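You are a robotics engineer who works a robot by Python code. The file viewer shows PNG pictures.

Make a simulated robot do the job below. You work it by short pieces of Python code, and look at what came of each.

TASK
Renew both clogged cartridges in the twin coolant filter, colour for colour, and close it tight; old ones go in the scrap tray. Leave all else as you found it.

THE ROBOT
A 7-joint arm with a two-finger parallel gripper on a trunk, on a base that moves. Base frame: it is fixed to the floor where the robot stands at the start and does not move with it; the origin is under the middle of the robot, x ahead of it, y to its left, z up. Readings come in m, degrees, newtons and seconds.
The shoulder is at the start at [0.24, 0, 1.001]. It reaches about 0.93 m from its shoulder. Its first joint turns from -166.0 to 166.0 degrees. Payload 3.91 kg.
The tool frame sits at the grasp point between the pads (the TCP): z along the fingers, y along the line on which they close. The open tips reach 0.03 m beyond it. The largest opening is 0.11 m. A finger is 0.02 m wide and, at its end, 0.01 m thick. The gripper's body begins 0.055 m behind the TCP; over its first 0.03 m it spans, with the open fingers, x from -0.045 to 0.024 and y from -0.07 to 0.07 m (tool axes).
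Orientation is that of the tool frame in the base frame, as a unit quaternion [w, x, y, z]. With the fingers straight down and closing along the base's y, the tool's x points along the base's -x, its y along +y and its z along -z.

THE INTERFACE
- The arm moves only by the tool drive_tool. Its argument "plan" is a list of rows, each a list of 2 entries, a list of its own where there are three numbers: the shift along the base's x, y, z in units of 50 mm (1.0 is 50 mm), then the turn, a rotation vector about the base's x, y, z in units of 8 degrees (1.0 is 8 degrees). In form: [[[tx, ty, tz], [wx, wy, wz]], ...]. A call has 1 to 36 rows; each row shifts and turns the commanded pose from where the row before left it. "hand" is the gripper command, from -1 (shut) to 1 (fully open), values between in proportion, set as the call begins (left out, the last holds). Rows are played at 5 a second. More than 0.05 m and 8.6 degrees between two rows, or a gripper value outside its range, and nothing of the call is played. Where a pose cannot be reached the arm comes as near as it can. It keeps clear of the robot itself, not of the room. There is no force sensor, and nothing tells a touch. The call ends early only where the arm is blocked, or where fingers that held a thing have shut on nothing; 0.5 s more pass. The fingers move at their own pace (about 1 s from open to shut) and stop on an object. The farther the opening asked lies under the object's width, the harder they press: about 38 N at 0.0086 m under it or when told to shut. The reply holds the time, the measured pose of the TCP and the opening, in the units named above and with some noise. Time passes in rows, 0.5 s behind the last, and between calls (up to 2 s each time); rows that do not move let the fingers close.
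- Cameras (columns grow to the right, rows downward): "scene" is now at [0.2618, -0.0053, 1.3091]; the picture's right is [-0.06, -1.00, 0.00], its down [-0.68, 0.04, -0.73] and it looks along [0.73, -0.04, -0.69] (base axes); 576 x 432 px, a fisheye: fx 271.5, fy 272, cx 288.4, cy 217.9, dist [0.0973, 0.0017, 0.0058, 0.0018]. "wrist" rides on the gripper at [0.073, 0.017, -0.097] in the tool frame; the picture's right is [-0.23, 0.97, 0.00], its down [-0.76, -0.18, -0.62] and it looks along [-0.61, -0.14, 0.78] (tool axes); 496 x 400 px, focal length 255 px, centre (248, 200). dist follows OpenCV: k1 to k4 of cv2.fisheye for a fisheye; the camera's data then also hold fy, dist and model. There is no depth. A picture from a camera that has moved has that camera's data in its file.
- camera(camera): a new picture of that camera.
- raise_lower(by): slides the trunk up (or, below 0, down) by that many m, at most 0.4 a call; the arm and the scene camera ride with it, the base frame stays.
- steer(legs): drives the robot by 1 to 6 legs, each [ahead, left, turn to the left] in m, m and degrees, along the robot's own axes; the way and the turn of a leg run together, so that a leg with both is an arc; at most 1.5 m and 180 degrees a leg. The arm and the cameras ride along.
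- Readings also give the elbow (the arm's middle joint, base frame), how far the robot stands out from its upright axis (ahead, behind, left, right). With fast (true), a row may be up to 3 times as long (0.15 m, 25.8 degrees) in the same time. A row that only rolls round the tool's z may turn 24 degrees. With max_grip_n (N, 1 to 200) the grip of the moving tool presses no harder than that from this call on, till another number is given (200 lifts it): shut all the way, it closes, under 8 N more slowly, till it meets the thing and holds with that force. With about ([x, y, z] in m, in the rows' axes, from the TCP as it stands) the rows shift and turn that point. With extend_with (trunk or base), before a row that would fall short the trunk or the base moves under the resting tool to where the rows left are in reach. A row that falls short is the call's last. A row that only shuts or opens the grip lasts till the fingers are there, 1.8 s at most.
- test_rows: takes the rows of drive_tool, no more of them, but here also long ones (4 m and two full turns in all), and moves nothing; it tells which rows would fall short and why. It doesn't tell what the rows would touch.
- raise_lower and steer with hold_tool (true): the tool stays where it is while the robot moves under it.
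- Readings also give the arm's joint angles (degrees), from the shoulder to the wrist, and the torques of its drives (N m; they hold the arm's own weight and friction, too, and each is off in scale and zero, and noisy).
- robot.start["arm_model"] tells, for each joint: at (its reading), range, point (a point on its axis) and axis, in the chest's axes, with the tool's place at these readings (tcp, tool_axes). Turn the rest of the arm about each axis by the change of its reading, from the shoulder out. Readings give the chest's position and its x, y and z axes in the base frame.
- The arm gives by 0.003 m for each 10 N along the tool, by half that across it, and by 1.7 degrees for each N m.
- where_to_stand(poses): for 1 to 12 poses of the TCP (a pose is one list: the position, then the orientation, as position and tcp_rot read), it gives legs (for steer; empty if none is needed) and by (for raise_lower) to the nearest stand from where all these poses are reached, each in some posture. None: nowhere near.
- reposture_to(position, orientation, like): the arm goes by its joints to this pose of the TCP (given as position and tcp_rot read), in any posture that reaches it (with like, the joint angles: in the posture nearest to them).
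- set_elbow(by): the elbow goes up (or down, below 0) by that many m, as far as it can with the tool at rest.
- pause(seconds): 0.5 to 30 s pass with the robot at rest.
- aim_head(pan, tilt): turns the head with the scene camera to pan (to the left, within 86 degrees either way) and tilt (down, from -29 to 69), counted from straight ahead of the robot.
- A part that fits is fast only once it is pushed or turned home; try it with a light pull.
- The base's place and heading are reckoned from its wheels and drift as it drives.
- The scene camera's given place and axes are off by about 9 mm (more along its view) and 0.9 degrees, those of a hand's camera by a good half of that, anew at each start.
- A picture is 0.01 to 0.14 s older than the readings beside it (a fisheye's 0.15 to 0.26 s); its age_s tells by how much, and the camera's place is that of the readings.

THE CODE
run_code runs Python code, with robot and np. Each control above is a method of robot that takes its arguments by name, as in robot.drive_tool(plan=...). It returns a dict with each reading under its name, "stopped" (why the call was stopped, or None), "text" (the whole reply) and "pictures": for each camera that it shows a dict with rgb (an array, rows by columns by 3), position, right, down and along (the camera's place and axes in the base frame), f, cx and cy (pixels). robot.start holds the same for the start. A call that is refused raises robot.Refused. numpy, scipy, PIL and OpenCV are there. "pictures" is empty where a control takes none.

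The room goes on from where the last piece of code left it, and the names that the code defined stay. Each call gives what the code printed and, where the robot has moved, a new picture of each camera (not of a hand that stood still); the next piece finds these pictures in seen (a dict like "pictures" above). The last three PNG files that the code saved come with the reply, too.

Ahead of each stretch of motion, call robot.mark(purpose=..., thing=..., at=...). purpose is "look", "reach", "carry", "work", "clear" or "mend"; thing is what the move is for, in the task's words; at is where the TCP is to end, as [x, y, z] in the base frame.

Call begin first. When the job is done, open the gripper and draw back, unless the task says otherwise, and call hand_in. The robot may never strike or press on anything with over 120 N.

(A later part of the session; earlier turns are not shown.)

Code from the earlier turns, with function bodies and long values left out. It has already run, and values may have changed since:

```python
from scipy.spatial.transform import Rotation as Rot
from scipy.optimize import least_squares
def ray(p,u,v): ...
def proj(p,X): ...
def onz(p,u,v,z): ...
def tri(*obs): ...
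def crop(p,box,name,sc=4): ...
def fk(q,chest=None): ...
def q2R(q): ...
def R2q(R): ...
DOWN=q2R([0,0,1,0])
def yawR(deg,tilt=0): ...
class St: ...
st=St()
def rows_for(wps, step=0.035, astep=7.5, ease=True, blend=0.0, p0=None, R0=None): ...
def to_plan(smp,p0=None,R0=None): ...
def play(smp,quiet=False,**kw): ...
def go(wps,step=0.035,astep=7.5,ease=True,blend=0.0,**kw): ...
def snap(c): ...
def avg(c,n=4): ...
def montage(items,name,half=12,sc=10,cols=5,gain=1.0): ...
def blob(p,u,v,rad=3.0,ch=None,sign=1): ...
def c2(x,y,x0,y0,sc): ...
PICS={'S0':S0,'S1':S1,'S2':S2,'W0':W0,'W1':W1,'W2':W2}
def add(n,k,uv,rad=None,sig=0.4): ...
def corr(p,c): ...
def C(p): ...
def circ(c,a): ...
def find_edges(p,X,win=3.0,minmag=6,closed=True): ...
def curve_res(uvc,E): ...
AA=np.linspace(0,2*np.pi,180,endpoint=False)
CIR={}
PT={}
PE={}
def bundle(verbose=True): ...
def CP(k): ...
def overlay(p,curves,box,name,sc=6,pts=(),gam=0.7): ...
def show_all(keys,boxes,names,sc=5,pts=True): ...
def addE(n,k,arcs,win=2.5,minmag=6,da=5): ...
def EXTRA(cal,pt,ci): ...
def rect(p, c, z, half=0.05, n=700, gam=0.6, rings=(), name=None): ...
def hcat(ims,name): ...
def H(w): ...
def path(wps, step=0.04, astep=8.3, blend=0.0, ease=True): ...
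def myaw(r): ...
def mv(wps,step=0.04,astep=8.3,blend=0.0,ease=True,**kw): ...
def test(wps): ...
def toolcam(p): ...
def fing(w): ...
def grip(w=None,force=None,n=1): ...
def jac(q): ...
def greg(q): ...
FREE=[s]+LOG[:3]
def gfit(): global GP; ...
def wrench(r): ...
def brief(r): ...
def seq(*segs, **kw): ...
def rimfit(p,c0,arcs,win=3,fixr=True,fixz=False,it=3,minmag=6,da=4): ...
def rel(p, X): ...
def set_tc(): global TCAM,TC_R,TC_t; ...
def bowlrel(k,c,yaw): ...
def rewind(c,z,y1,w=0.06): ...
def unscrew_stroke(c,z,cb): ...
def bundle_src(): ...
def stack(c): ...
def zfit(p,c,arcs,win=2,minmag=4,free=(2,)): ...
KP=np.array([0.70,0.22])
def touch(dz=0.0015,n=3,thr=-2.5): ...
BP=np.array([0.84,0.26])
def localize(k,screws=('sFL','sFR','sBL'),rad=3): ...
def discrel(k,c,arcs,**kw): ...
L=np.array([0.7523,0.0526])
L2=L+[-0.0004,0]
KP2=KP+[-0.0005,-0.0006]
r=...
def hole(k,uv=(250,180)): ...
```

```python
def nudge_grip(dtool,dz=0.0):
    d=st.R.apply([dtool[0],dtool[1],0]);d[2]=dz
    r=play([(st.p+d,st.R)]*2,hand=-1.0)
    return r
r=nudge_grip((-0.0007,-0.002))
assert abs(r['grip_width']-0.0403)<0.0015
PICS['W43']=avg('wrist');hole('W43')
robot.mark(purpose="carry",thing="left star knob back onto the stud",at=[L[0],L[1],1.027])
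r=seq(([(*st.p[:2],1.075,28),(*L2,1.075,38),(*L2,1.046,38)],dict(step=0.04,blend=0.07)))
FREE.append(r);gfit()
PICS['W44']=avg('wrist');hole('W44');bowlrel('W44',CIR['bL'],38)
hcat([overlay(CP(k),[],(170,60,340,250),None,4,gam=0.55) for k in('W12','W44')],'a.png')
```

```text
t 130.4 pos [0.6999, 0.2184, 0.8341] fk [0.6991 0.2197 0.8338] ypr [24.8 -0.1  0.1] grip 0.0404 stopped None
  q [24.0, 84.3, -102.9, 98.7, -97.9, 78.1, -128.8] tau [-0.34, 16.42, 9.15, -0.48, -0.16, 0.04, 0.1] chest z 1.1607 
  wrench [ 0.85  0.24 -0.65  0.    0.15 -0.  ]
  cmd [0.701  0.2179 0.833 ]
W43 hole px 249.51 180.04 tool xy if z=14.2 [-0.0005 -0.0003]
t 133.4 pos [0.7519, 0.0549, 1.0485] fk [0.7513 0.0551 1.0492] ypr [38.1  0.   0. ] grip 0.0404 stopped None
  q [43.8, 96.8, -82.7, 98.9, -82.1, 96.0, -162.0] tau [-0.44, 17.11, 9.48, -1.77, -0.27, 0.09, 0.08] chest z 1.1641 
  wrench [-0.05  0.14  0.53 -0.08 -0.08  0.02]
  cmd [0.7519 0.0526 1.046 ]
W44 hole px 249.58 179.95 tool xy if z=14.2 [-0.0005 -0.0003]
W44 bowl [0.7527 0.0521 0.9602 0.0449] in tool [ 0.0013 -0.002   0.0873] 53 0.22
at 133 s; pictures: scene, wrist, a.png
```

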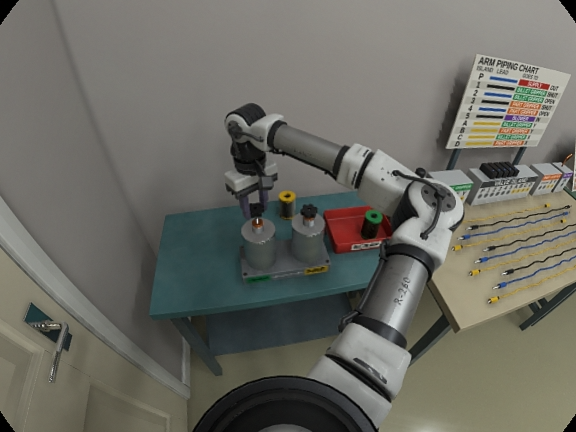

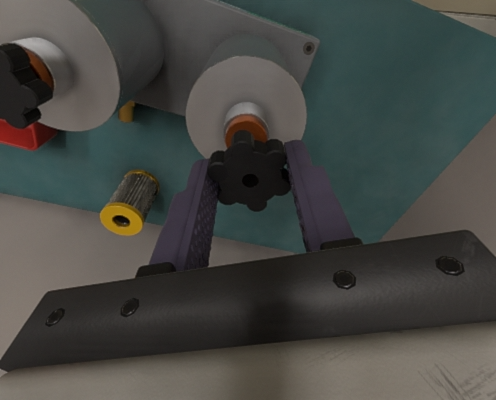

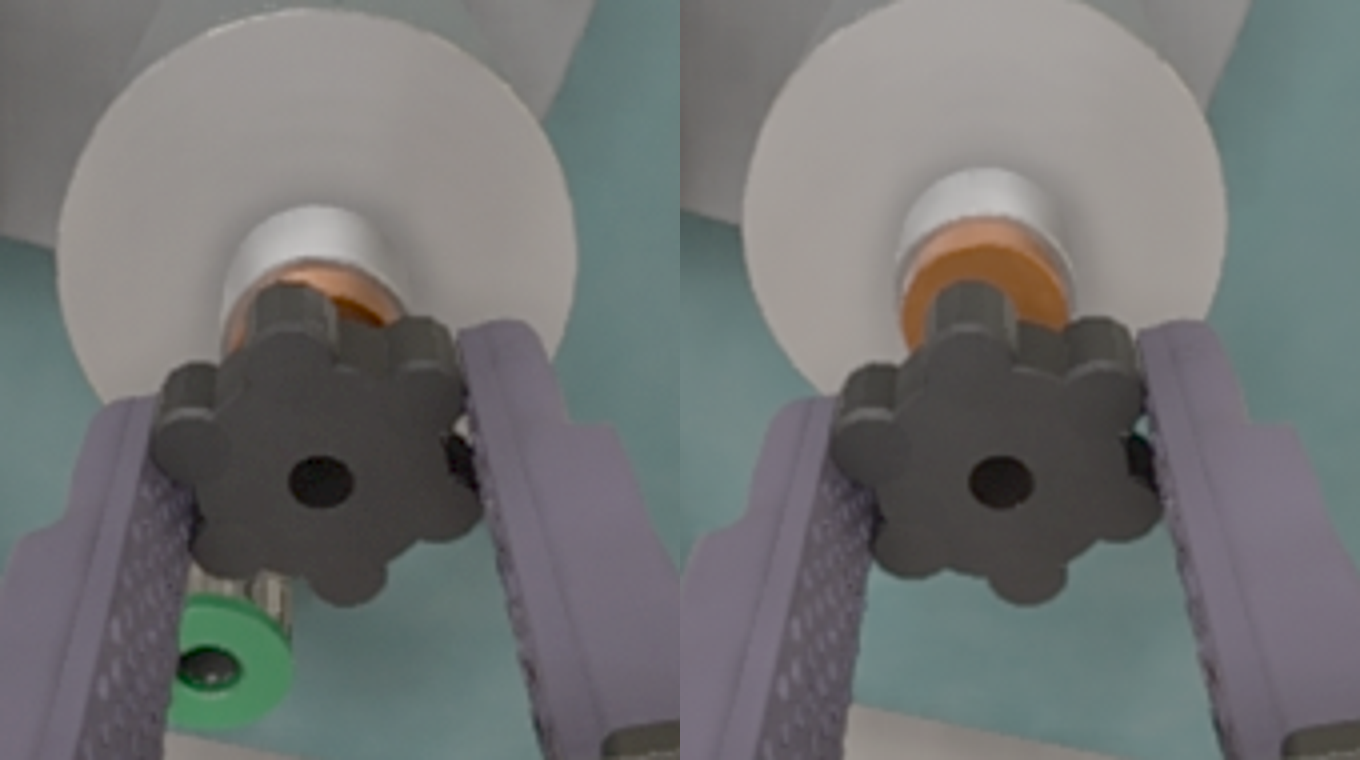

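```python
discrel('W44',[0.7527,0.0521,0.9887,0.0139],[(150,290)],fixz=True,win=2)
w=localize('W44',('sFL',));print('stud axis in tool',rel(w,[*CIR['bL'][:2],1.005]),rel(w,[*CIR['bL'][:2],0.845]))
def tool_from_cam(p):
    Rc=np.stack([p['right'],p['down'],p['along']],1);Rt=Rc@TC_R.T
    return p['position']-Rt@TC_t,(Rot.from_matrix(Rt)*DOWN.inv()).as_euler('ZYX',degrees=True)
def localize2(k,circles=(),screws=('sFL','sFR','sBL')):
    p=C(PICS[k]);ob=[];es=[]
    for n in screws:
        uv=proj(p,PT[n])[0]
        if 4<uv[0]<490 and 4<uv[1]<240: ob.append((PT[n],blob(PICS[k],*uv,3.5)))
    for c,arcs in circles:
        cc=rimfit(p,c,arcs)[0]
        es.append((c,np.concatenate([find_edges(p,circ(cc,np.radians(np.arange(a0,a1,5))),1.5,6,False)[0] for a0,a1 in arcs])))
    def f(x):
        q=corr(p,x);return np.concatenate([x/np.array([.001]*3+[.002]*3)]+[(proj(q,X)[0]-uv)/0.25 for X,uv in ob]+[curve_res(proj(q,circ(c,AA)),E)/0.6 for c,E in es])
    sol=least_squares(f,np.zeros(6),x_scale=.001,loss='soft_l1',f_scale=2);PE[k]=sol.x
    t,e=tool_from_cam(CP(k));print(k,'TCP by camera',t,e.round(2),'cmd',PICS[k]['cmd'][0],'diff',t-PICS[k]['cmd'][0],'cost %.1f'%sol.cost);return t
for k,y in (('W7',38),('W12',38),('W16',25),('W41',25),('W44',38)):
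    localize2(k,[(CIR['bL'],[(80+y,290+y)])],('sFL','sFR') if y==25 else ('sFL',));print('   stud tip in tool',rel(CP(k),[*CIR['bL'][:2],1.005]))
for k in ('W21','W26','W28','W32','W33','W35'): localize2(k,[],{'W26':('sFL','sFR'),'W35':('sFL','sFR'),'W28':('sBL','sFR')}.get(k,('sFL','sFR','sBL')))
```

```text
W44 disc [0.7533 0.0521 0.9887 0.0139] in tool [ 0.0008 -0.0023  0.0589] 36 0.26
W44 pose fix [ 0.0008  0.0001 -0.0001  0.      0.0017  0.001 ] res [0.4 0. ]
stud axis in tool [ 0.0007 -0.0015  0.0428] [ 0.0008 -0.0017  0.2028]
W7 TCP by camera [0.7526 0.0539 1.023 ] [38.19 -0.18 -0.08] cmd [0.7527 0.0533 1.0265] diff [-0.0001  0.0006 -0.0035] cost 4.8
   stud tip in tool [0.0003 0.0001 0.018 ]
W12 TCP by camera [0.753  0.0538 1.0303] [38.05  0.09  0.36] cmd [0.7527 0.0533 1.0315] diff [ 0.0003  0.0005 -0.0012] cost 3.3
   stud tip in tool [0.0004 0.0002 0.0253]
W16 TCP by camera [0.7527 0.0541 0.9929] [25.18  0.17  0.25] cmd [0.7527 0.0533 0.9935] diff [-0.      0.0008 -0.0006] cost 6.8
   stud tip in tool [ 0.0005 -0.0001 -0.0121]
W41 TCP by camera [0.7525 0.0538 0.9916] [24.91  0.17 -0.06] cmd [0.7519 0.0526 0.9915] diff [0.0006 0.0012 0.0001] cost 7.3
   stud tip in tool [ 0.0002  0.     -0.0134]
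W44 TCP by camera [0.7522 0.0562 1.0472] [38.07  0.05 -0.  ] cmd [0.7519 0.0526 1.046 ] diff [0.0003 0.0036 0.0012] cost 6.2
   stud tip in tool [ 0.0013 -0.002   0.0422]
W21 TCP by camera [0.7536 0.0532 1.0551] [25.2   0.02  0.05] cmd [0.7527 0.0533 1.055 ] diff [ 0.0009 -0.0001  0.0001] cost 0.8
W26 TCP by camera [0.7519 0.0549 0.9544] [0.38 0.04 0.08] cmd [0.7527 0.0533 0.955 ] diff [-0.0008  0.0016 -0.0006] cost 1.9
W28 TCP by camera [0.7678 0.0044 1.1488] [-4.08  0.06 -0.3 ] cmd [0.7677 0.0033 1.15  ] diff [ 0.0001  0.0011 -0.0012] cost 0.7
W32 TCP by camera [0.7516 0.0534 1.1353] [7.97 0.09 0.09] cmd [0.7526 0.0526 1.135 ] diff [-0.001   0.0008  0.0003] cost 0.4
W33 TCP by camera [0.7535 0.0533 1.0041] [8.03 0.18 0.08] cmd [0.7528 0.0526 1.005 ] diff [ 0.0007  0.0007 -0.0009] cost 0.7
W35 TCP by camera [0.7519 0.0542 0.9534] [8.15 0.16 0.2 ] cmd [0.7526 0.0526 0.9532] diff [-0.0007  0.0016  0.0002] cost 0.9
at 133 s; pictures: none, as the robot has not moved
```

```python
st.p=np.array([0.7522,0.0559,1.0472]);L=np.array([0.7525,0.0538])
r=mv([(*L,1.043,38),(*L,1.033,38)],step=0.0035,ease=False)
PICS['W45']=avg('wrist');t=localize2('W45',[(CIR['bL'],[(118,328)])],('sFL',))
if wrench(r)[2]>-4:
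    r=mv([(*L,1.0262,38)],step=0.0035,ease=False)
    PICS['W46']=avg('wrist');t=localize2('W46',[(CIR['bL'],[(118,328)])],('sFL',));hole('W46')
```

```text
t 134.9 pos [0.7518, 0.0512, 1.0327] fk [0.7519 0.0521 1.0337] ypr [37.9 -0.1  0.2] grip 0.0404 stopped None
  q [44.2, 95.7, -84.0, 99.3, -83.3, 94.9, -162.2] tau [-0.44, 15.67, 8.95, -1.59, -0.34, 0.2, 0.17] chest z 1.1641 
  wrench [-0.16  0.08 -1.73 -0.14 -0.08 -0.07]
  cmd [0.7525 0.0538 1.033 ]
W45 TCP by camera [0.7531 0.0537 1.0324] [38.09 -0.07  0.04] cmd [0.7525 0.0538 1.033 ] diff [ 0.0006 -0.0001 -0.0006] cost 7.3
t 135.5 pos [0.7517, 0.0527, 1.0282] fk [0.7517 0.0536 1.0285] ypr [38.  -0.2 -0.1] grip 0.0404 stopped None
  q [44.2, 95.3, -84.4, 99.6, -83.8, 94.4, -162.2] tau [1.37, 15.71, 8.18, -2.56, -0.33, 0.88, 0.12] chest z 1.1641 
  wrench [-0.15 -3.71 -1.82  0.05  0.26 -0.02]
  cmd [0.7525 0.0538 1.0262]
W46 TCP by camera [0.753  0.0544 1.0271] [38.19 -0.   -0.03] cmd [0.7525 0.0538 1.0262] diff [0.0005 0.0006 0.0009] cost 6.7
W46 hole px 249.59 179.94 tool xy if z=14.2 [-0.0004 -0.0003]
at 135 s; pictures: scene, wrist
```

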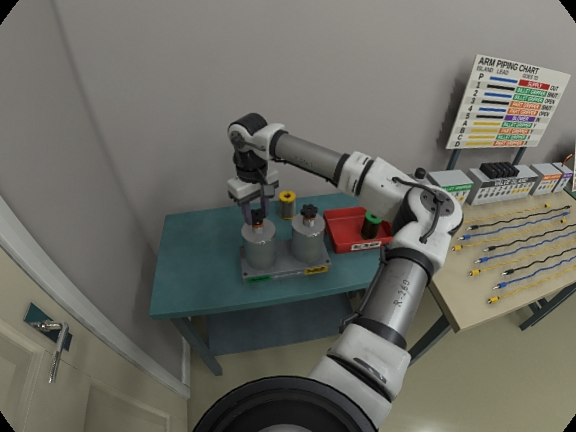

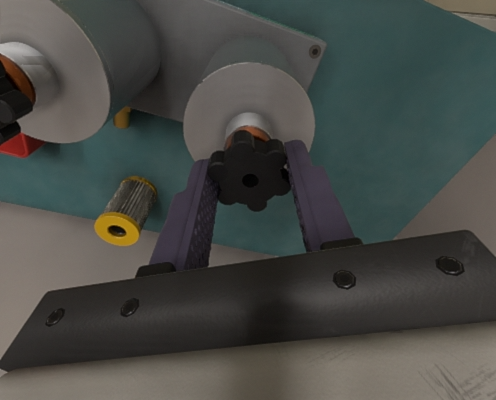

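```python
L=np.array([0.7525,0.0543])
robot.mark(purpose="work",thing="screw the left star knob tight",at=[L[0],L[1],1.022])
r=seq(([(*L,1.0252,38)],dict(step=0.003,ease=False)),([(*L,1.0252,-262)],dict(astep=21)))
PICS['W47']=avg('wrist');cc=bowlrel('W47',CIR['bL'],-262);hole('W47')
hcat([overlay(CP(k),[],(170,80,340,270),None,4,gam=0.55) for k in('W5','W47')],'a.png')
```

```text
t 139.2 pos [0.752, 0.0533, 1.0269] fk [0.7528 0.0536 1.0277] ypr [98.2 -0.2 -0. ] grip 0.0404 stopped None
  q [44.0, 109.6, -96.4, 99.4, -71.4, 80.7, 134.5] tau [1.28, 14.43, 6.33, -1.63, -0.11, 0.76, 0.13] chest z 1.1616 
  wrench [-4.61 -2.78 -5.55  0.09 -0.39 -0.02]
  cmd [0.7525 0.0543 1.0252]
W47 bowl [0.7524 0.0544 0.9593 0.0449] in tool [0.0008 0.0003 0.0665] 52 0.13
W47 hole px 249.95 179.97 tool xy if z=14.2 [-0.0005 -0.0001]
at 139 s; pictures: scene, wrist, a.png
```

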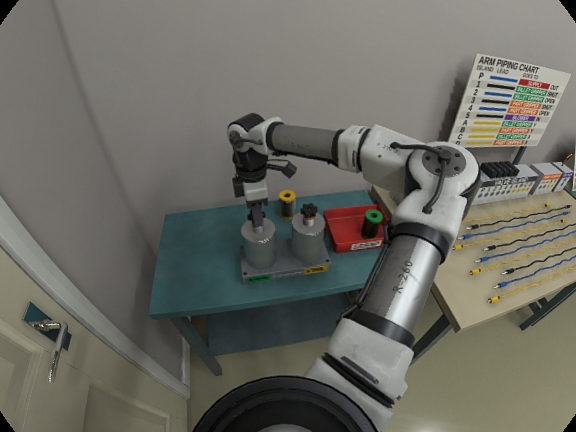

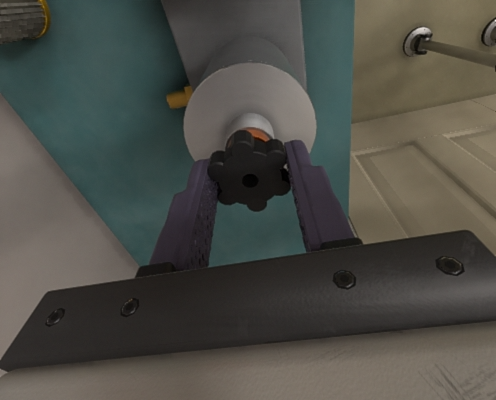

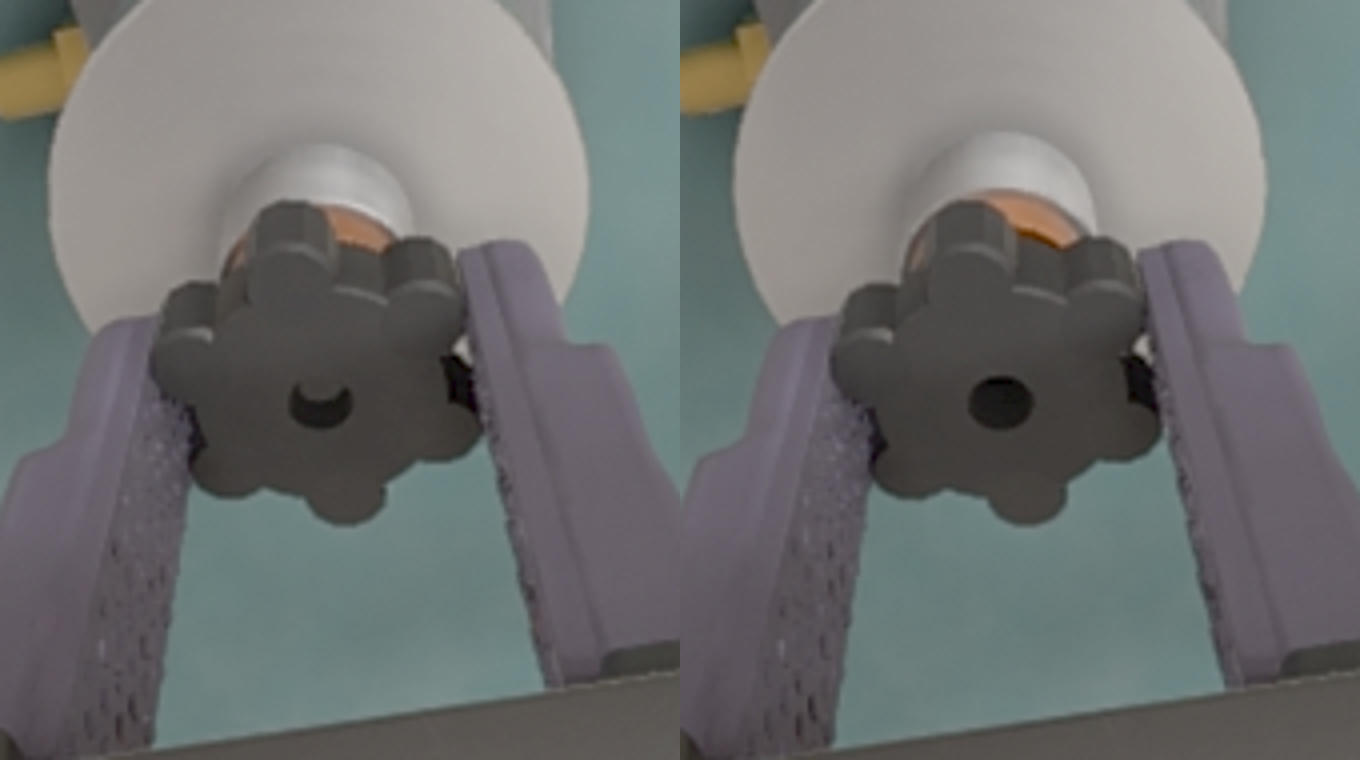

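```python
def screw_regrip(cb,zrel,y=38):
    grip(0.06)
    r=seq(([(*st.p,y)],dict(astep=23.5)),quiet=True);FREE.append(r);gfit()
    PICS['Wx']=avg('wrist',3);cc=bowlrel('Wx',cb,y);t=rel(C(PICS['Wx']),cc);hole('Wx')
    r=nudge_grip((t[0]-0.0002,t[1]),zrel-t[2])
    assert abs(r['grip_width']-0.0403)<0.0015
    PICS['Wx']=avg('wrist',3);cc=bowlrel('Wx',cb,y);hole('Wx')
def screw_turn(cb,y,astep=23.5):
    r=seq(([(*st.p,y)],dict(astep=astep)))
    PICS['Wy']=avg('wrist',3);cc=bowlrel('Wy',cb,y);hole('Wy');return r
for zrel in (0.0657,0.0648):
    screw_regrip(CIR['bL'],zrel);r=screw_turn(CIR['bL'],-262);print('=====')
    if wrench(r)[5]<-0.2: break
hcat([overlay(CP(k),[],(170,80,340,270),None,4,gam=0.55) for k in('W5','Wy')],'a.png')
```

```text
t 139.9 pos [0.7504, 0.0514, 1.0238] fk [0.7513 0.0521 1.0254] ypr [98.2 -0.2 -0.2] grip 0.0602 stopped None
  q [44.2, 109.6, -96.6, 99.8, -71.6, 80.5, 134.7] tau [0.0, 16.29, 8.98, -2.95, -0.15, 0.08, 0.09] chest z 1.1615 
  wrench [-1.37 -0.35  0.03  0.1  -0.2   0.01]
  cmd [0.7525 0.0543 1.0252]
Wx bowl [0.7529 0.0523 0.9606 0.0449] in tool [-0.0006  0.0008  0.065 ] 53 0.15
Wx hole px 251.93 183.29 tool xy if z=14.2 [-0.0028  0.0005]
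t 144.5 pos [0.7535, 0.052, 1.0271] fk [0.752  0.053  1.0273] ypr [38.1  0.1  0. ] grip 0.0401 stopped None
  q [44.0, 94.4, -83.5, 99.5, -84.5, 95.7, -162.2] tau [-0.53, 16.34, 9.24, -2.09, -0.18, 0.17, 0.08] chest z 1.1619 
  wrench [ 1.37 -0.06 -0.36 -0.04  0.29  0.01]
  cmd [0.7526 0.0554 1.0259]
Wx bowl [0.7522 0.0531 0.961  0.0449] in tool [ 0.     -0.0001  0.0663] 51 0.14
Wx hole px 249.83 181.38 tool xy if z=14.2 [-0.0014 -0.0004]
t 147.7 pos [0.751, 0.0523, 1.0259] fk [0.7526 0.0521 1.0265] ypr [98.1  0.1 -0.1] grip 0.0401 stopped None
  q [44.1, 109.4, -96.3, 99.5, -71.7, 81.0, 134.8] tau [-0.26, 16.75, 8.9, -2.58, 0.28, 0.37, 0.0] chest z 1.1612 
  wrench [-2.88 -0.46  1.03  0.12 -0.02  0.09]
  cmd [0.7526 0.0554 1.0259]
Wy bowl [0.7533 0.0532 0.9599 0.0449] in tool [-0.      0.0004  0.0652] 51 0.12
Wy hole px 250.28 181.09 tool xy if z=14.2 [-0.0013 -0.0001]
=====
t 148.2 pos [0.7509, 0.053, 1.0262] fk [0.7515 0.053  1.0278] ypr [98.   0.1 -0.1] grip 0.0604 stopped None
  q [44.1, 109.5, -96.2, 99.6, -71.6, 81.0, 135.1] tau [-0.08, 16.35, 9.01, -2.7, -0.26, 0.2, 0.07] chest z 1.1614 
  wrench [-1.81 -0.36 -0.04 -0.05 -0.29  0.03]
  cmd [0.7526 0.0554 1.0259]
Wx bowl [0.7527 0.0535 0.9601 0.0449] in tool [ 0.0007 -0.      0.0644] 53 0.15
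Wx hole px 249.54 181.35 tool xy if z=14.2 [-0.0013 -0.0005]
t 152.8 pos [0.7503, 0.0532, 1.0254] fk [0.7514 0.0517 1.0269] ypr [38.2 -0.   0.1] grip 0.0404 stopped None
  q [44.2, 94.2, -83.3, 99.7, -84.7, 95.9, -162.1] tau [-1.15, 16.16, 9.74, -1.65, -0.22, 0.12, 0.14] chest z 1.1614 
  wrench [ 0.9   1.07  0.19 -0.2   0.15 -0.04]
  cmd [0.7523 0.0551 1.0263]
Wx bowl [0.752  0.0531 0.9604 0.0449] in tool [-0.0009 -0.0001  0.0658] 51 0.13
Wx hole px 250.51 182.29 tool xy if z=14.2 [-0.002  -0.0001]
t 156.0 pos [0.7532, 0.0522, 1.026] fk [0.7528 0.052  1.0267] ypr [97.9  0.1 -0.1] grip 0.0404 stopped None
  q [44.1, 109.1, -96.1, 99.6, -72.2, 81.2, 135.1] tau [-1.04, 16.71, 9.28, -1.71, 0.7, 0.21, 0.15] chest z 1.162 
  wrench [-4.66  1.35  1.1   0.11 -0.14 -0.06]
  cmd [0.7523 0.0551 1.0263]
Wy bowl [0.7515 0.0526 0.9588 0.0449] in tool [-0.0011  0.0004  0.065 ] 51 0.12
Wy hole px 250.92 182.36 tool xy if z=14.2 [-0.0021  0.0001]
=====
at 156 s; pictures: scene, wrist, a.png
```

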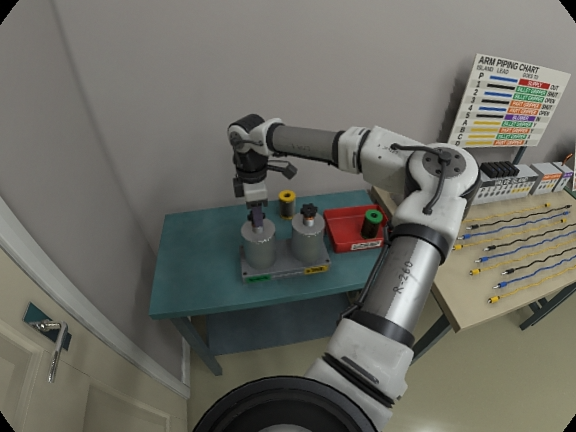

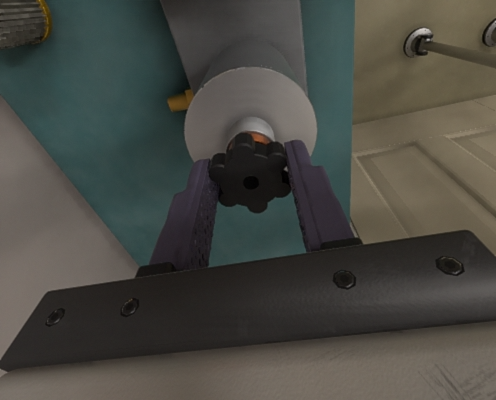

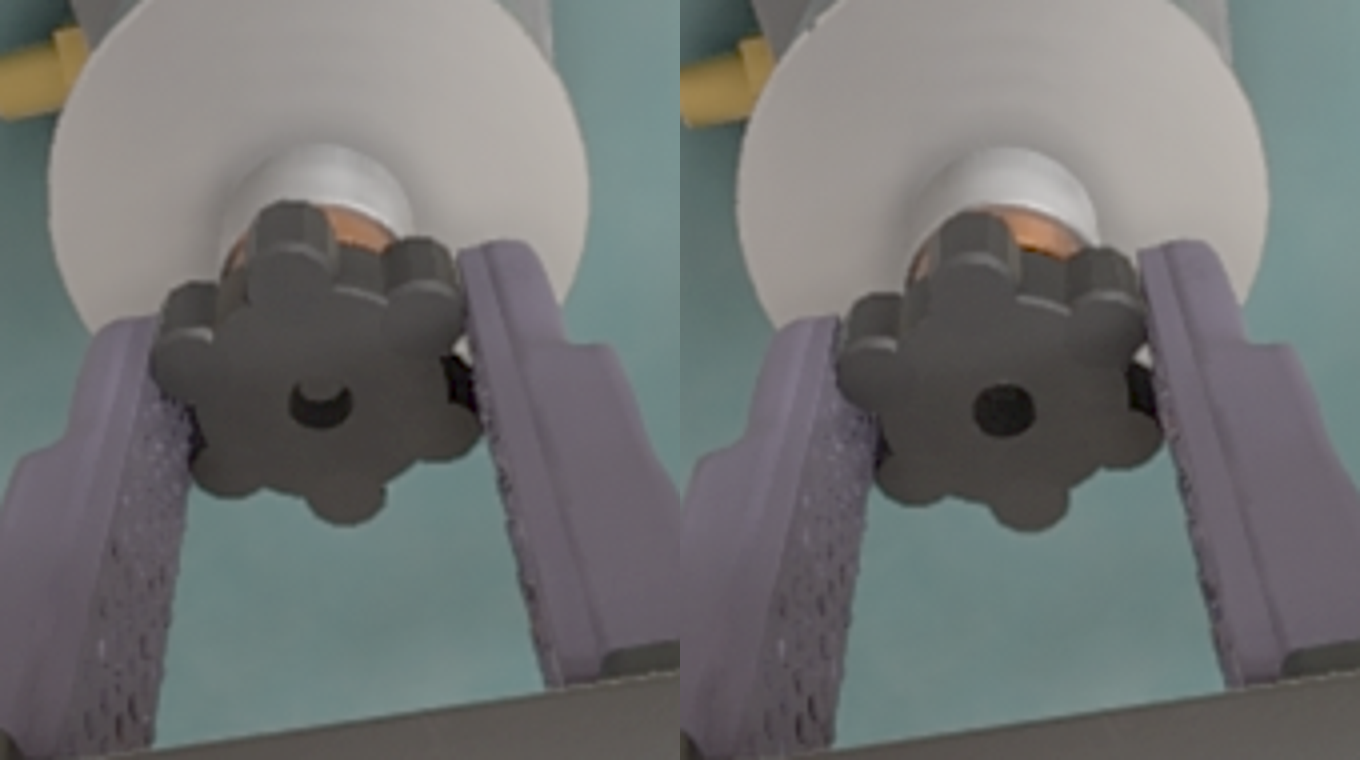

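```python
screw_regrip(CIR['bL'],0.064)
r=screw_turn(CIR['bL'],-208)
if wrench(r)[5]>-0.2: r=screw_turn(CIR['bL'],-262,astep=18)
PICS['W48']=avg('wrist',6)
montage([(k,PICS[k],250,180) for k in ('W5','W6','W7','W9','W48')],'a.png',half=13,sc=10,gain=3)
hcat([overlay(CP(k),[],(170,80,340,270),None,4,gam=0.55) for k in('W5','W48')],'b.png')
```

```text
t 157.0 pos [0.7513, 0.0541, 1.0267] fk [0.7521 0.0524 1.0268] ypr [97.9  0.1 -0.1] grip 0.0603 stopped None
  q [44.1, 109.1, -96.1, 99.6, -72.1, 81.2, 135.2] tau [-0.02, 16.27, 8.79, -3.61, -0.26, 0.08, 0.08] chest z 1.1621 
  wrench [ 0.46 -0.56 -0.11  0.07  0.04  0.01]
  cmd [0.7523 0.0551 1.0263]
Wx bowl [0.7509 0.0537 0.9597 0.0449] in tool [-0.0001 -0.0003  0.0656] 53 0.14
Wx hole px 249.97 180.92 tool xy if z=14.2 [-0.0011 -0.0002]
t 161.3 pos [0.7509, 0.0524, 1.0251] fk [0.7516 0.0522 1.0255] ypr [38.4  0.   0.3] grip 0.0402 stopped None
  q [44.2, 94.2, -83.6, 99.6, -84.5, 95.5, -162.4] tau [-0.9, 16.18, 9.65, -1.88, -0.09, 0.26, 0.12] chest z 1.162 
  wrench [ 0.85  0.45  0.42 -0.14  0.3  -0.03]
  cmd [0.7527 0.0551 1.0247]
Wx bowl [0.7513 0.0526 0.96   0.0449] in tool [-0.0001 -0.0003  0.0643] 51 0.15
Wx hole px 249.77 182.09 tool xy if z=14.2 [-0.0018 -0.0005]
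t 164.1 pos [0.753, 0.0526, 1.0241] fk [0.7534 0.0527 1.0236] ypr [151.9  -0.1   0.3] grip 0.0402 stopped None
  q [44.3, 103.7, -91.8, 99.3, -76.8, 86.2, 82.5] tau [1.1, 17.61, 9.09, -2.52, 0.09, 0.61, 0.05] chest z 1.161 
  wrench [-2.77 -2.73  2.    0.23 -0.01  0.04]
  cmd [0.7527 0.0551 1.0247]
Wy bowl [0.7508 0.0529 0.9584 0.0449] in tool [-0.0009  0.0003  0.0641] 51 0.24
Wy hole px 250.24 183.01 tool xy if z=14.2 [-0.0025 -0.0004]
t 165.2 pos [0.7524, 0.0528, 1.024] fk [0.7527 0.0527 1.0237] ypr [98.1  0.1  0.2] grip 0.0402 stopped None
  q [44.1, 108.0, -95.5, 99.4, -72.9, 82.0, 135.1] tau [-0.58, 16.66, 8.89, -2.17, 0.42, 0.53, 0.09] chest z 1.161 
  wrench [-3.61  0.    0.98 -0.    0.02  0.  ]
  cmd [0.7527 0.0551 1.0247]
Wy bowl [0.7516 0.052  0.9587 0.0449] in tool [-0.0002  0.0002  0.0633] 51 0.12
Wy hole px 250.31 182.26 tool xy if z=14.2 [-0.002  -0.0002]
at 165 s; pictures: scene, wrist, a.png, b.png
```

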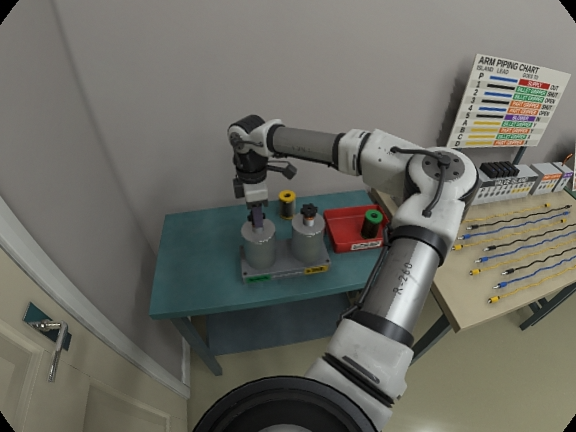

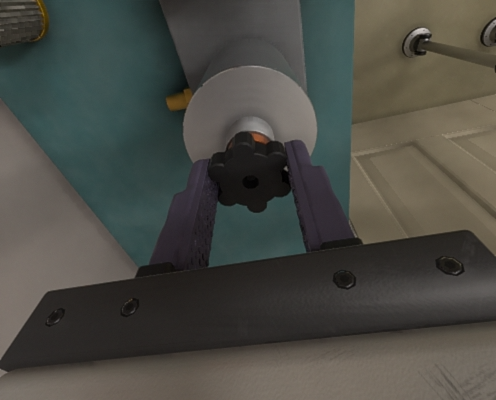

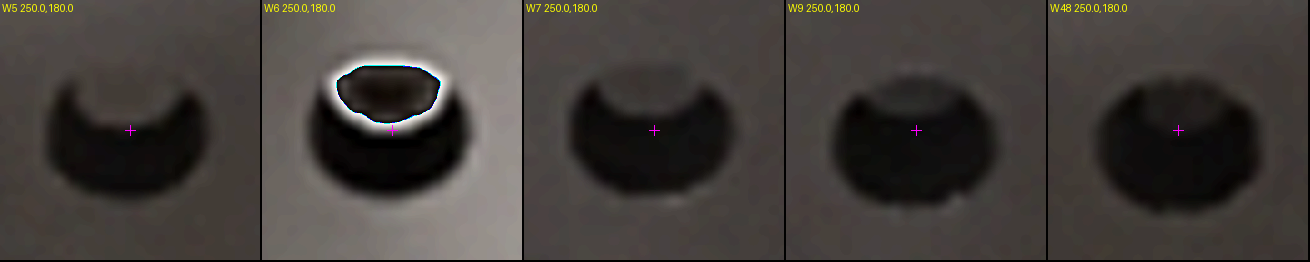

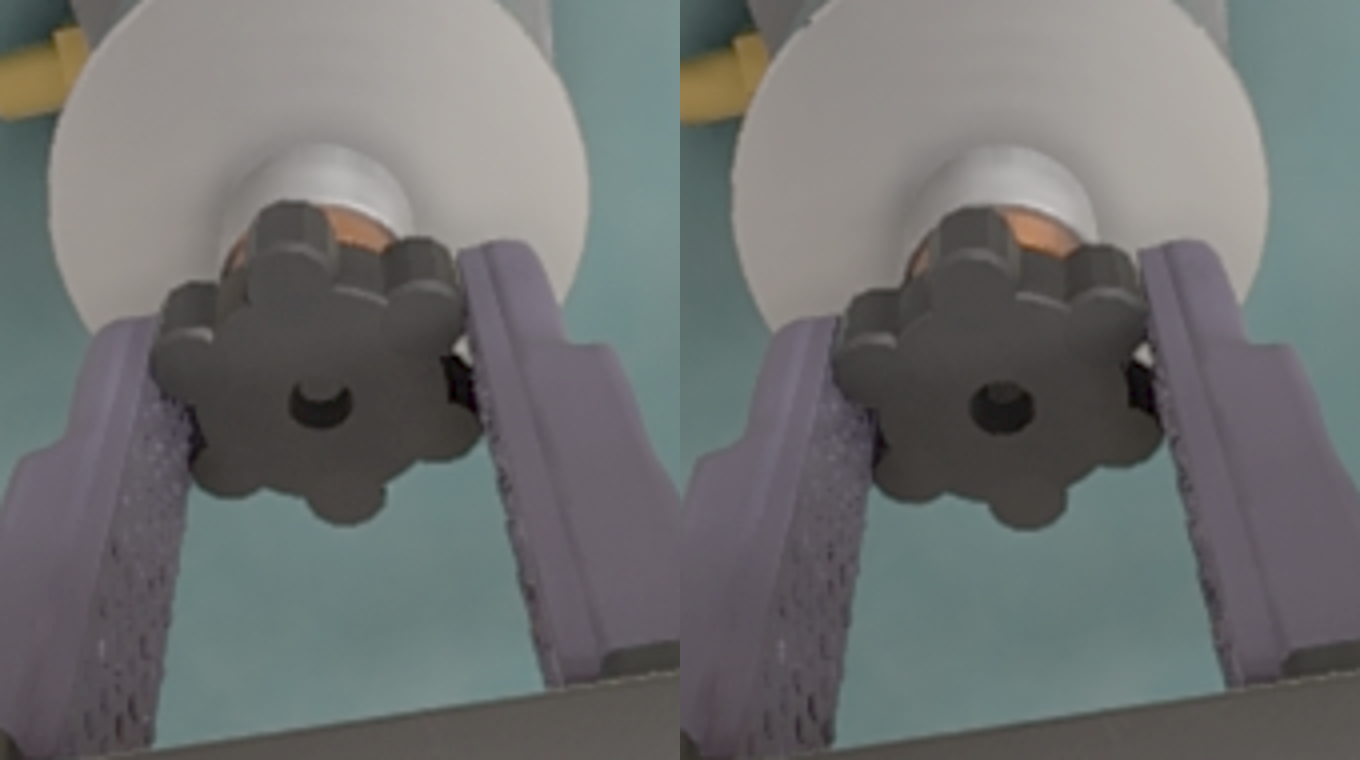

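```python
screw_regrip(CIR['bL'],0.0628)
def tq(r): return r['joint torques'][6]-GP[-1]
def turn_by(d,astep=23.5):
    r=seq(([(*st.p,st.yaw-d)],dict(astep=astep,ease=False)),quiet=True)
    print('yaw cmd %.1f meas %.1f torque %.2f grip %.4f'%(st.yaw,myaw(r),tq(r),r['grip_width']),wrench(r).round(2),r['stopped']);return r
r=turn_by(115)
while tq(r)<0.14 and st.yaw>-261 and not r['stopped'] and r['grip_width']<0.0412:
    r=turn_by(min(23.2,st.yaw+262))
PICS['W49']=avg('wrist',6)
montage([(k,PICS[k],250,180) for k in ('W5','W7','W48','W49')],'a.png',half=13,sc=10,gain=3.0)
```

```text
t 165.9 pos [0.752, 0.0529, 1.0241] fk [0.7524 0.0527 1.0238] ypr [98.   0.1  0.2] grip 0.0601 stopped None
  q [44.1, 108.0, -95.5, 99.4, -72.9, 82.0, 135.2] tau [-0.42, 15.37, 8.75, -3.57, -0.14, 0.23, 0.05] chest z 1.1611 
  wrench [ 0.87 -0.24 -0.7   0.    0.27  0.04]
  cmd [0.7527 0.0551 1.0247]
Wx bowl [0.7513 0.0519 0.9605 0.0449] in tool [-0.      0.0003  0.0647] 52 0.15
Wx hole px 251.32 180.81 tool xy if z=14.2 [-0.0012  0.0005]
t 170.3 pos [0.7508, 0.0518, 1.0236] fk [0.7513 0.0519 1.0225] ypr [38.4  0.   0.3] grip 0.0404 stopped None
  q [44.3, 93.8, -83.5, 99.7, -84.9, 95.6, -162.4] tau [-0.34, 17.43, 8.92, -1.05, -0.39, 0.15, 0.15] chest z 1.1607 
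  wrench [-0.62  0.17 -0.4  -0.2  -0.23 -0.05]
  cmd [0.7527 0.0554 1.0228]
Wx bowl [0.7527 0.0526 0.96   0.0449] in tool [-0.0008 -0.0003  0.062 ] 51 0.24
Wx hole px 250.24 184.91 tool xy if z=14.2 [-0.0037 -0.0007]
yaw cmd -77.0 meas -76.6 torque 0.05 grip 0.0404 [-1.71 -4.57  1.46 -0.07  0.02 -0.05] None
yaw cmd -100.2 meas -99.8 torque 0.09 grip 0.0404 [-3.45 -4.45  2.56 -0.04 -0.08 -0.09] None
yaw cmd -123.4 meas -123.1 torque 0.07 grip 0.0404 [-5.13 -4.07  2.15 -0.29 -0.04 -0.06] None
yaw cmd -146.6 meas -146.3 torque 0.03 grip 0.0404 [-5.11 -1.78  3.6  -0.13  0.34 -0.04] None
yaw cmd -169.8 meas -169.2 torque 0.13 grip 0.0404 [-6.86 -2.48  1.69  0.07 -0.1  -0.13] None
yaw cmd -193.0 meas -192.5 torque 0.12 grip 0.0404 [-5.92  0.6   2.02 -0.04 -0.06 -0.12] None
yaw cmd -216.2 meas -215.6 torque 0.31 grip 0.0404 [-5.97 -0.04  2.13  0.25 -0.02 -0.31] None
at 175 s; pictures: scene, wrist, a.png
```

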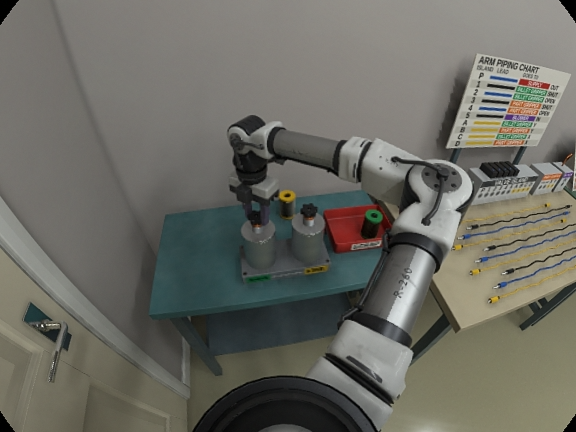

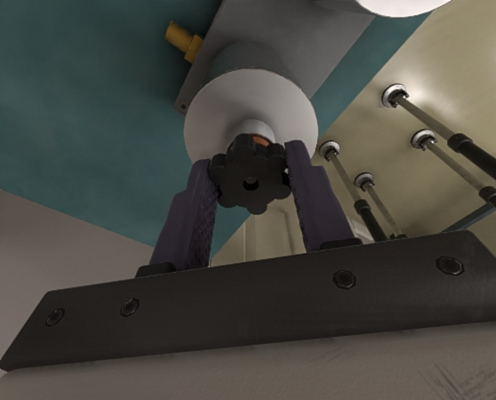

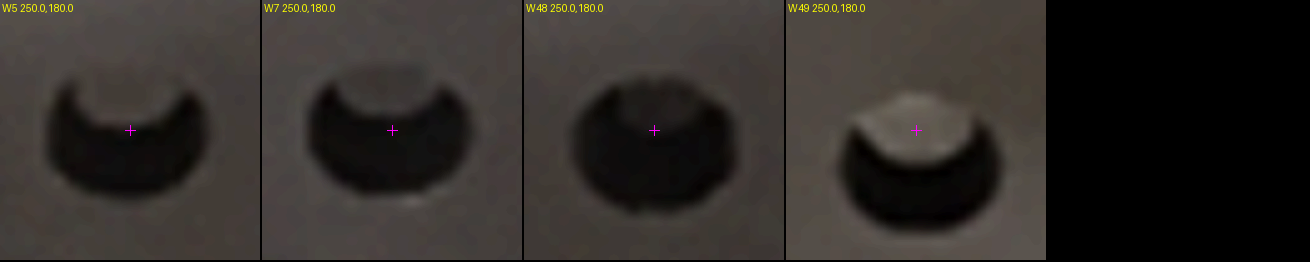

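```python
while tq(r)<0.8 and st.yaw>-265 and not r['stopped'] and r['grip_width']<0.0415:
    r=turn_by(10)
PICS['W50']=avg('wrist',6)
montage([(k,PICS[k],250,182) for k in ('W5','W6','W49','W50')],'a.png',half=13,sc=10,gain=2.0)
hcat([overlay(CP(k),[],(170,80,340,270),None,4,gam=0.55) for k in('W49','W50')],'b.png')
```

```text
yaw cmd -226.2 meas -224.9 torque 0.47 grip 0.0404 [-4.72  2.7   2.63 -0.26  0.39 -0.48] None
yaw cmd -236.2 meas -234.6 torque 0.89 grip 0.0403 [-1.09  2.96  0.84  0.11  0.2  -0.9 ] None
at 176 s; pictures: scene, wrist, a.png, b.png
```

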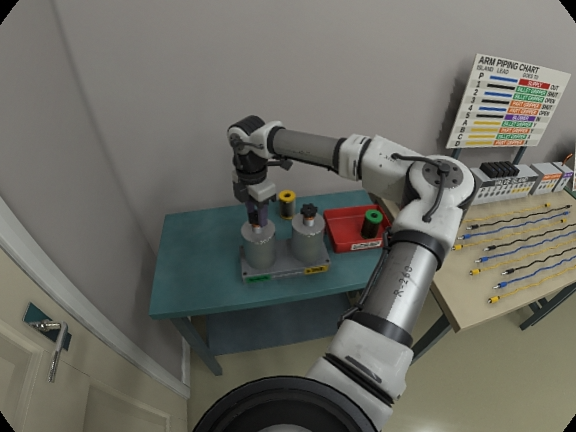

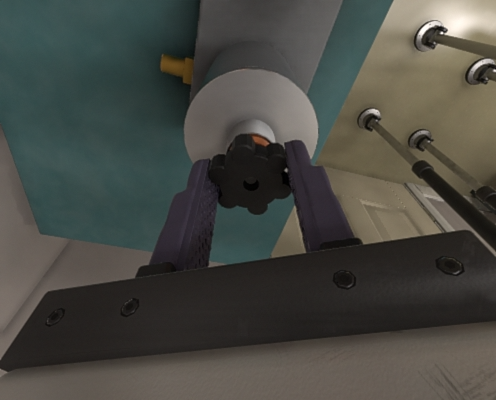

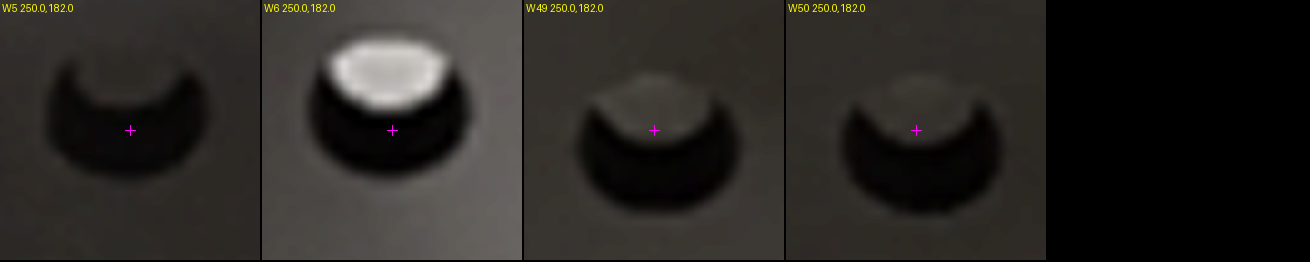

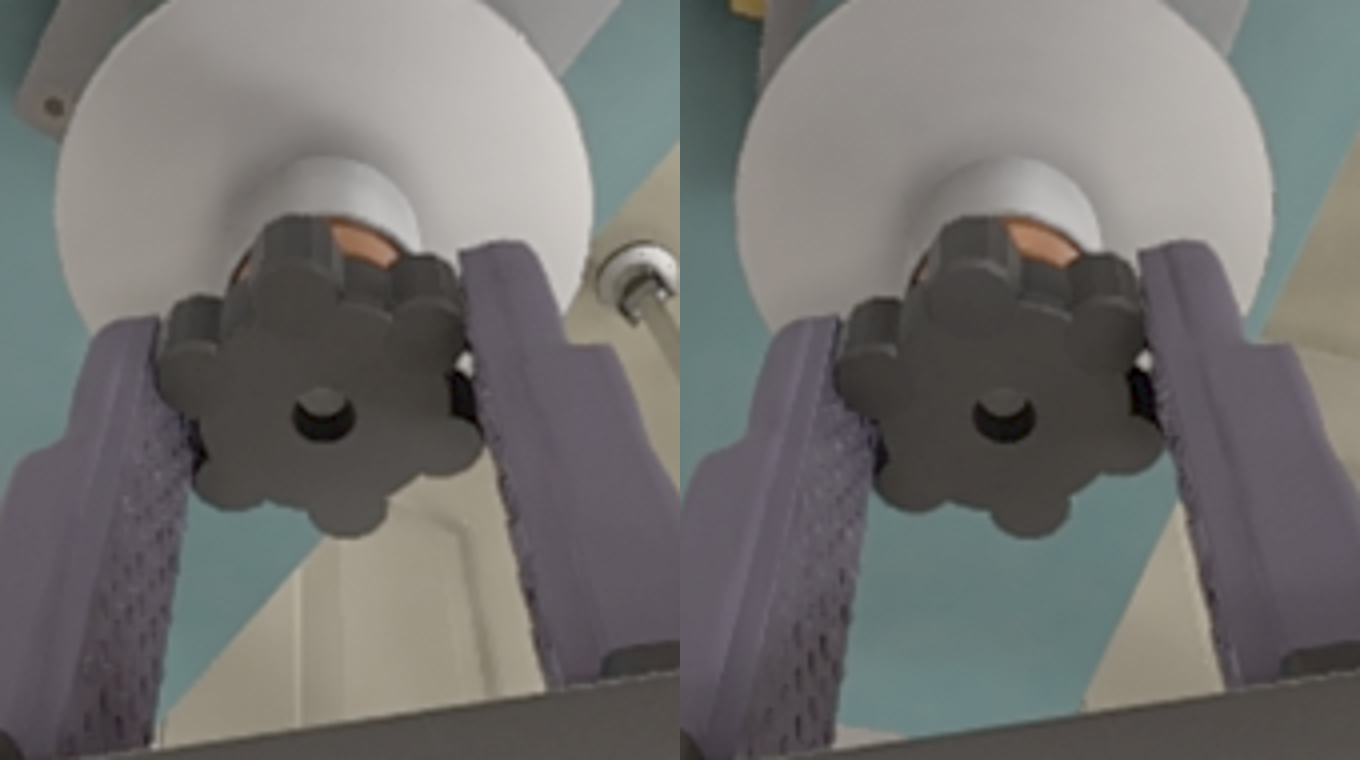

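```python
robot.mark(purpose="clear",thing="left star knob",at=[L[0],L[1],1.06])
r=grip(0.064)
PICS['W51']=avg('wrist');st.p=localize2('W51',[(CIR['bL'],[(80-236,290-236)])],())
Rr=CIR['bR'][:2]+[0.0002,0]
robot.mark(purpose="reach",thing="star knob of the right filter bowl",at=[Rr[0],Rr[1],1.0224])
r=mv([(*st.p[:2],1.07,-240),(*Rr,1.07,-262),(*Rr,1.05,-262)],step=0.035,blend=0.025)
FREE.append(r);gfit()
PICS['W52']=avg('wrist');cc=bowlrel('W52',CIR['bR'],-262)
t=localize2('W52',[(CIR['bR'],[(80-262,290-262)])],())
hcat([rect(CP('W52'),CIR['bR'][:2],PT['kL'][2],0.035,600,rings=(0.023,0.017,0.004)),rect(CP('W3'),CIR['bL'][:2],PT['kL'][2],0.035,600,rings=(0.023,0.017,0.004))],'a.png')
```

```text
t 177.3 pos [0.7518, 0.0536, 1.0228] fk [0.7527 0.0536 1.0227] ypr [123.8   0.3  -0. ] grip 0.0642 stopped None
  q [44.2, 105.6, -93.5, 99.6, -75.4, 84.1, 110.2] tau [-0.27, 16.43, 9.28, -3.18, -0.17, 0.06, 0.09] chest z 1.161 
  wrench [ 0.44 -0.11  0.52  0.05  0.09 -0.  ]
  cmd [0.7527 0.0554 1.0228]
W51 TCP by camera [0.7526 0.0543 1.0228] [123.88   0.23  -0.04] cmd [0.7527 0.0554 1.0228] diff [-0.0001 -0.0011 -0.    ] cost 5.3
t 179.1 pos [0.7697, -0.081, 1.0508] fk [ 0.7702 -0.0814  1.0501] ypr [98.1 -0.2  0.2] grip 0.0642 stopped None
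  q [56.4, 107.5, -92.8, 93.5, -72.5, 86.3, 117.9] tau [-0.05, 16.88, 8.3, -2.95, -0.34, 0.01, -0.02] chest z 1.1614 
  wrench [-0.09 -0.45 -1.59  0.01 -0.12  0.11]
  cmd [ 0.7715 -0.0807  1.05  ]
W52 bowl [ 0.7711 -0.0809  0.9605  0.0449] in tool [ 0.0011 -0.001   0.0904] 53 0.13
W52 TCP by camera [ 0.7705 -0.0801  1.0505] [98.27 -0.13  0.19] cmd [ 0.7715 -0.0807  1.05  ] diff [-0.001   0.0007  0.0005] cost 4.1
at 179 s; pictures: scene, wrist, a.png
```

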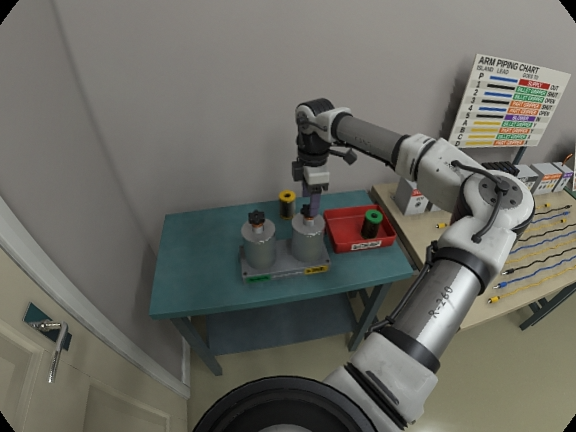

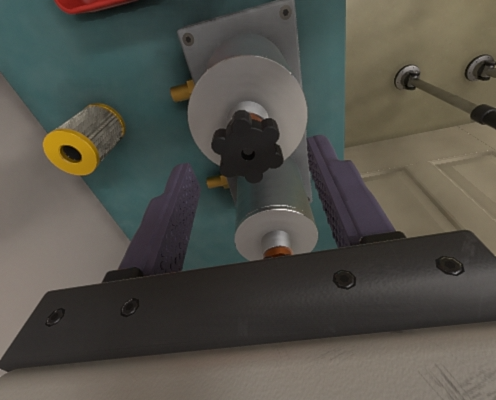

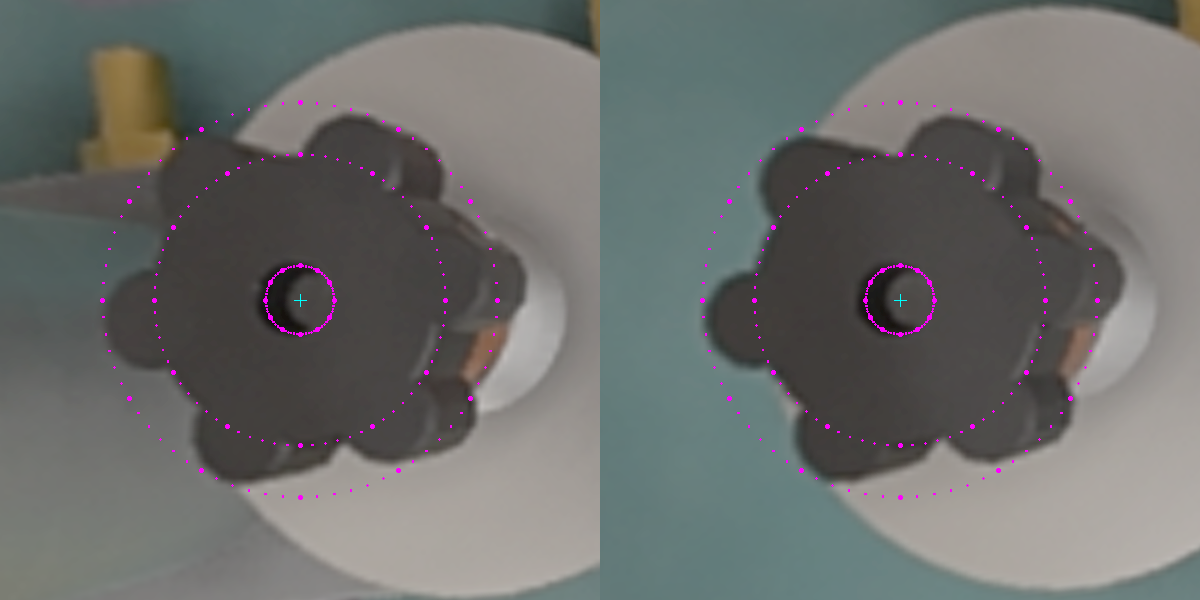

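```python
st.p=t.copy()
PT['sBR']=onz(CP('W52'),*blob(PICS['W52'],187.5,39,3),PT['sFL'][2]);print(PT['sBR'],PT['sFR']+PT['sBL']-PT['sFL']);PT['sBR']=PT['sFR']+PT['sBL']-PT['sFL']
test([(*Rr,1.0224,-262),(*Rr,1.0224,26)])
r=mv([(*Rr,1.0224,-262)],step=0.014,ease=False)
PICS['W53']=avg('wrist');cc=bowlrel('W53',CIR['bR'],-262);t=rel(C(PICS['W53']),cc)
r=nudge_grip((t[0]-0.0002,t[1]),0.0625-t[2])
assert abs(r['grip_width']-0.0403)<0.0015
PICS['W54']=avg('wrist');cc=bowlrel('W54',CIR['bR'],-262)
robot.mark(purpose="work",thing="unscrew the star knob of the right bowl",at=[Rr[0],Rr[1],1.028])
r=turn_by(-4)
r=screw_turn(CIR['bR'],26)
```

```text
[ 0.8279 -0.1254  0.8408] [ 0.8283 -0.1248  0.8407]
every row is in reach
t 180.1 pos [0.7703, -0.0833, 1.0217] fk [ 0.7705 -0.0831  1.0212] ypr [98.2 -0.2  0.2] grip 0.0642 stopped None
  q [56.4, 105.5, -95.0, 94.4, -74.6, 84.0, 118.2] tau [0.21, 16.94, 9.17, -2.85, -0.18, 0.03, 0.06] chest z 1.1614 
  wrench [-0.65 -0.47  0.01  0.15 -0.12  0.02]
  cmd [ 0.7715 -0.0807  1.0224]
W53 bowl [ 0.7704 -0.081   0.9584  0.0449] in tool [-0.0015 -0.0015  0.0614] 53 0.12
t 181.2 pos [0.7704, -0.0816, 1.0232] fk [ 0.7715 -0.0812  1.0235] ypr [98.2 -0.2  0.3] grip 0.0403 stopped None
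  q [56.0, 105.6, -95.0, 94.0, -74.4, 84.2, 118.3] tau [-0.95, 17.38, 9.0, -3.86, -0.52, -0.16, 0.03] chest z 1.1623 
  wrench [ 3.31 -0.1  -0.13 -0.07  0.28  0.05]
  cmd [ 0.7727 -0.0788  1.0235]
W54 bowl [ 0.7708 -0.0808  0.9604  0.0449] in tool [ 0.0004 -0.0002  0.063 ] 51 0.13
yaw cmd -258.0 meas -258.0 torque -0.12 grip 0.0403 [ 3.46 -0.58  0.48  0.15 -0.22  0.12] None
t 184.9 pos [0.7711, -0.0826, 1.025] fk [ 0.7709 -0.0812  1.0238] ypr [26.1 -0.3  0.2] grip 0.0403 stopped None
  q [56.1, 94.2, -84.3, 94.2, -85.1, 95.2, -167.6] tau [-1.12, 17.24, 9.69, -2.85, -1.04, -0.93, 0.05] chest z 1.1625 
  wrench [ 7.31  0.02 -1.28 -0.02  0.14  0.04]
  cmd [ 0.7727 -0.0788  1.0235]
Wy bowl [ 0.7706 -0.0815  0.9588  0.0449] in tool [ 0.0005 -0.0002  0.0639] 52 0.13
Wy hole px 249.19 180.67 tool xy if z=14.2 [-0.0009 -0.0006]
at 185 s; pictures: scene, wrist
```

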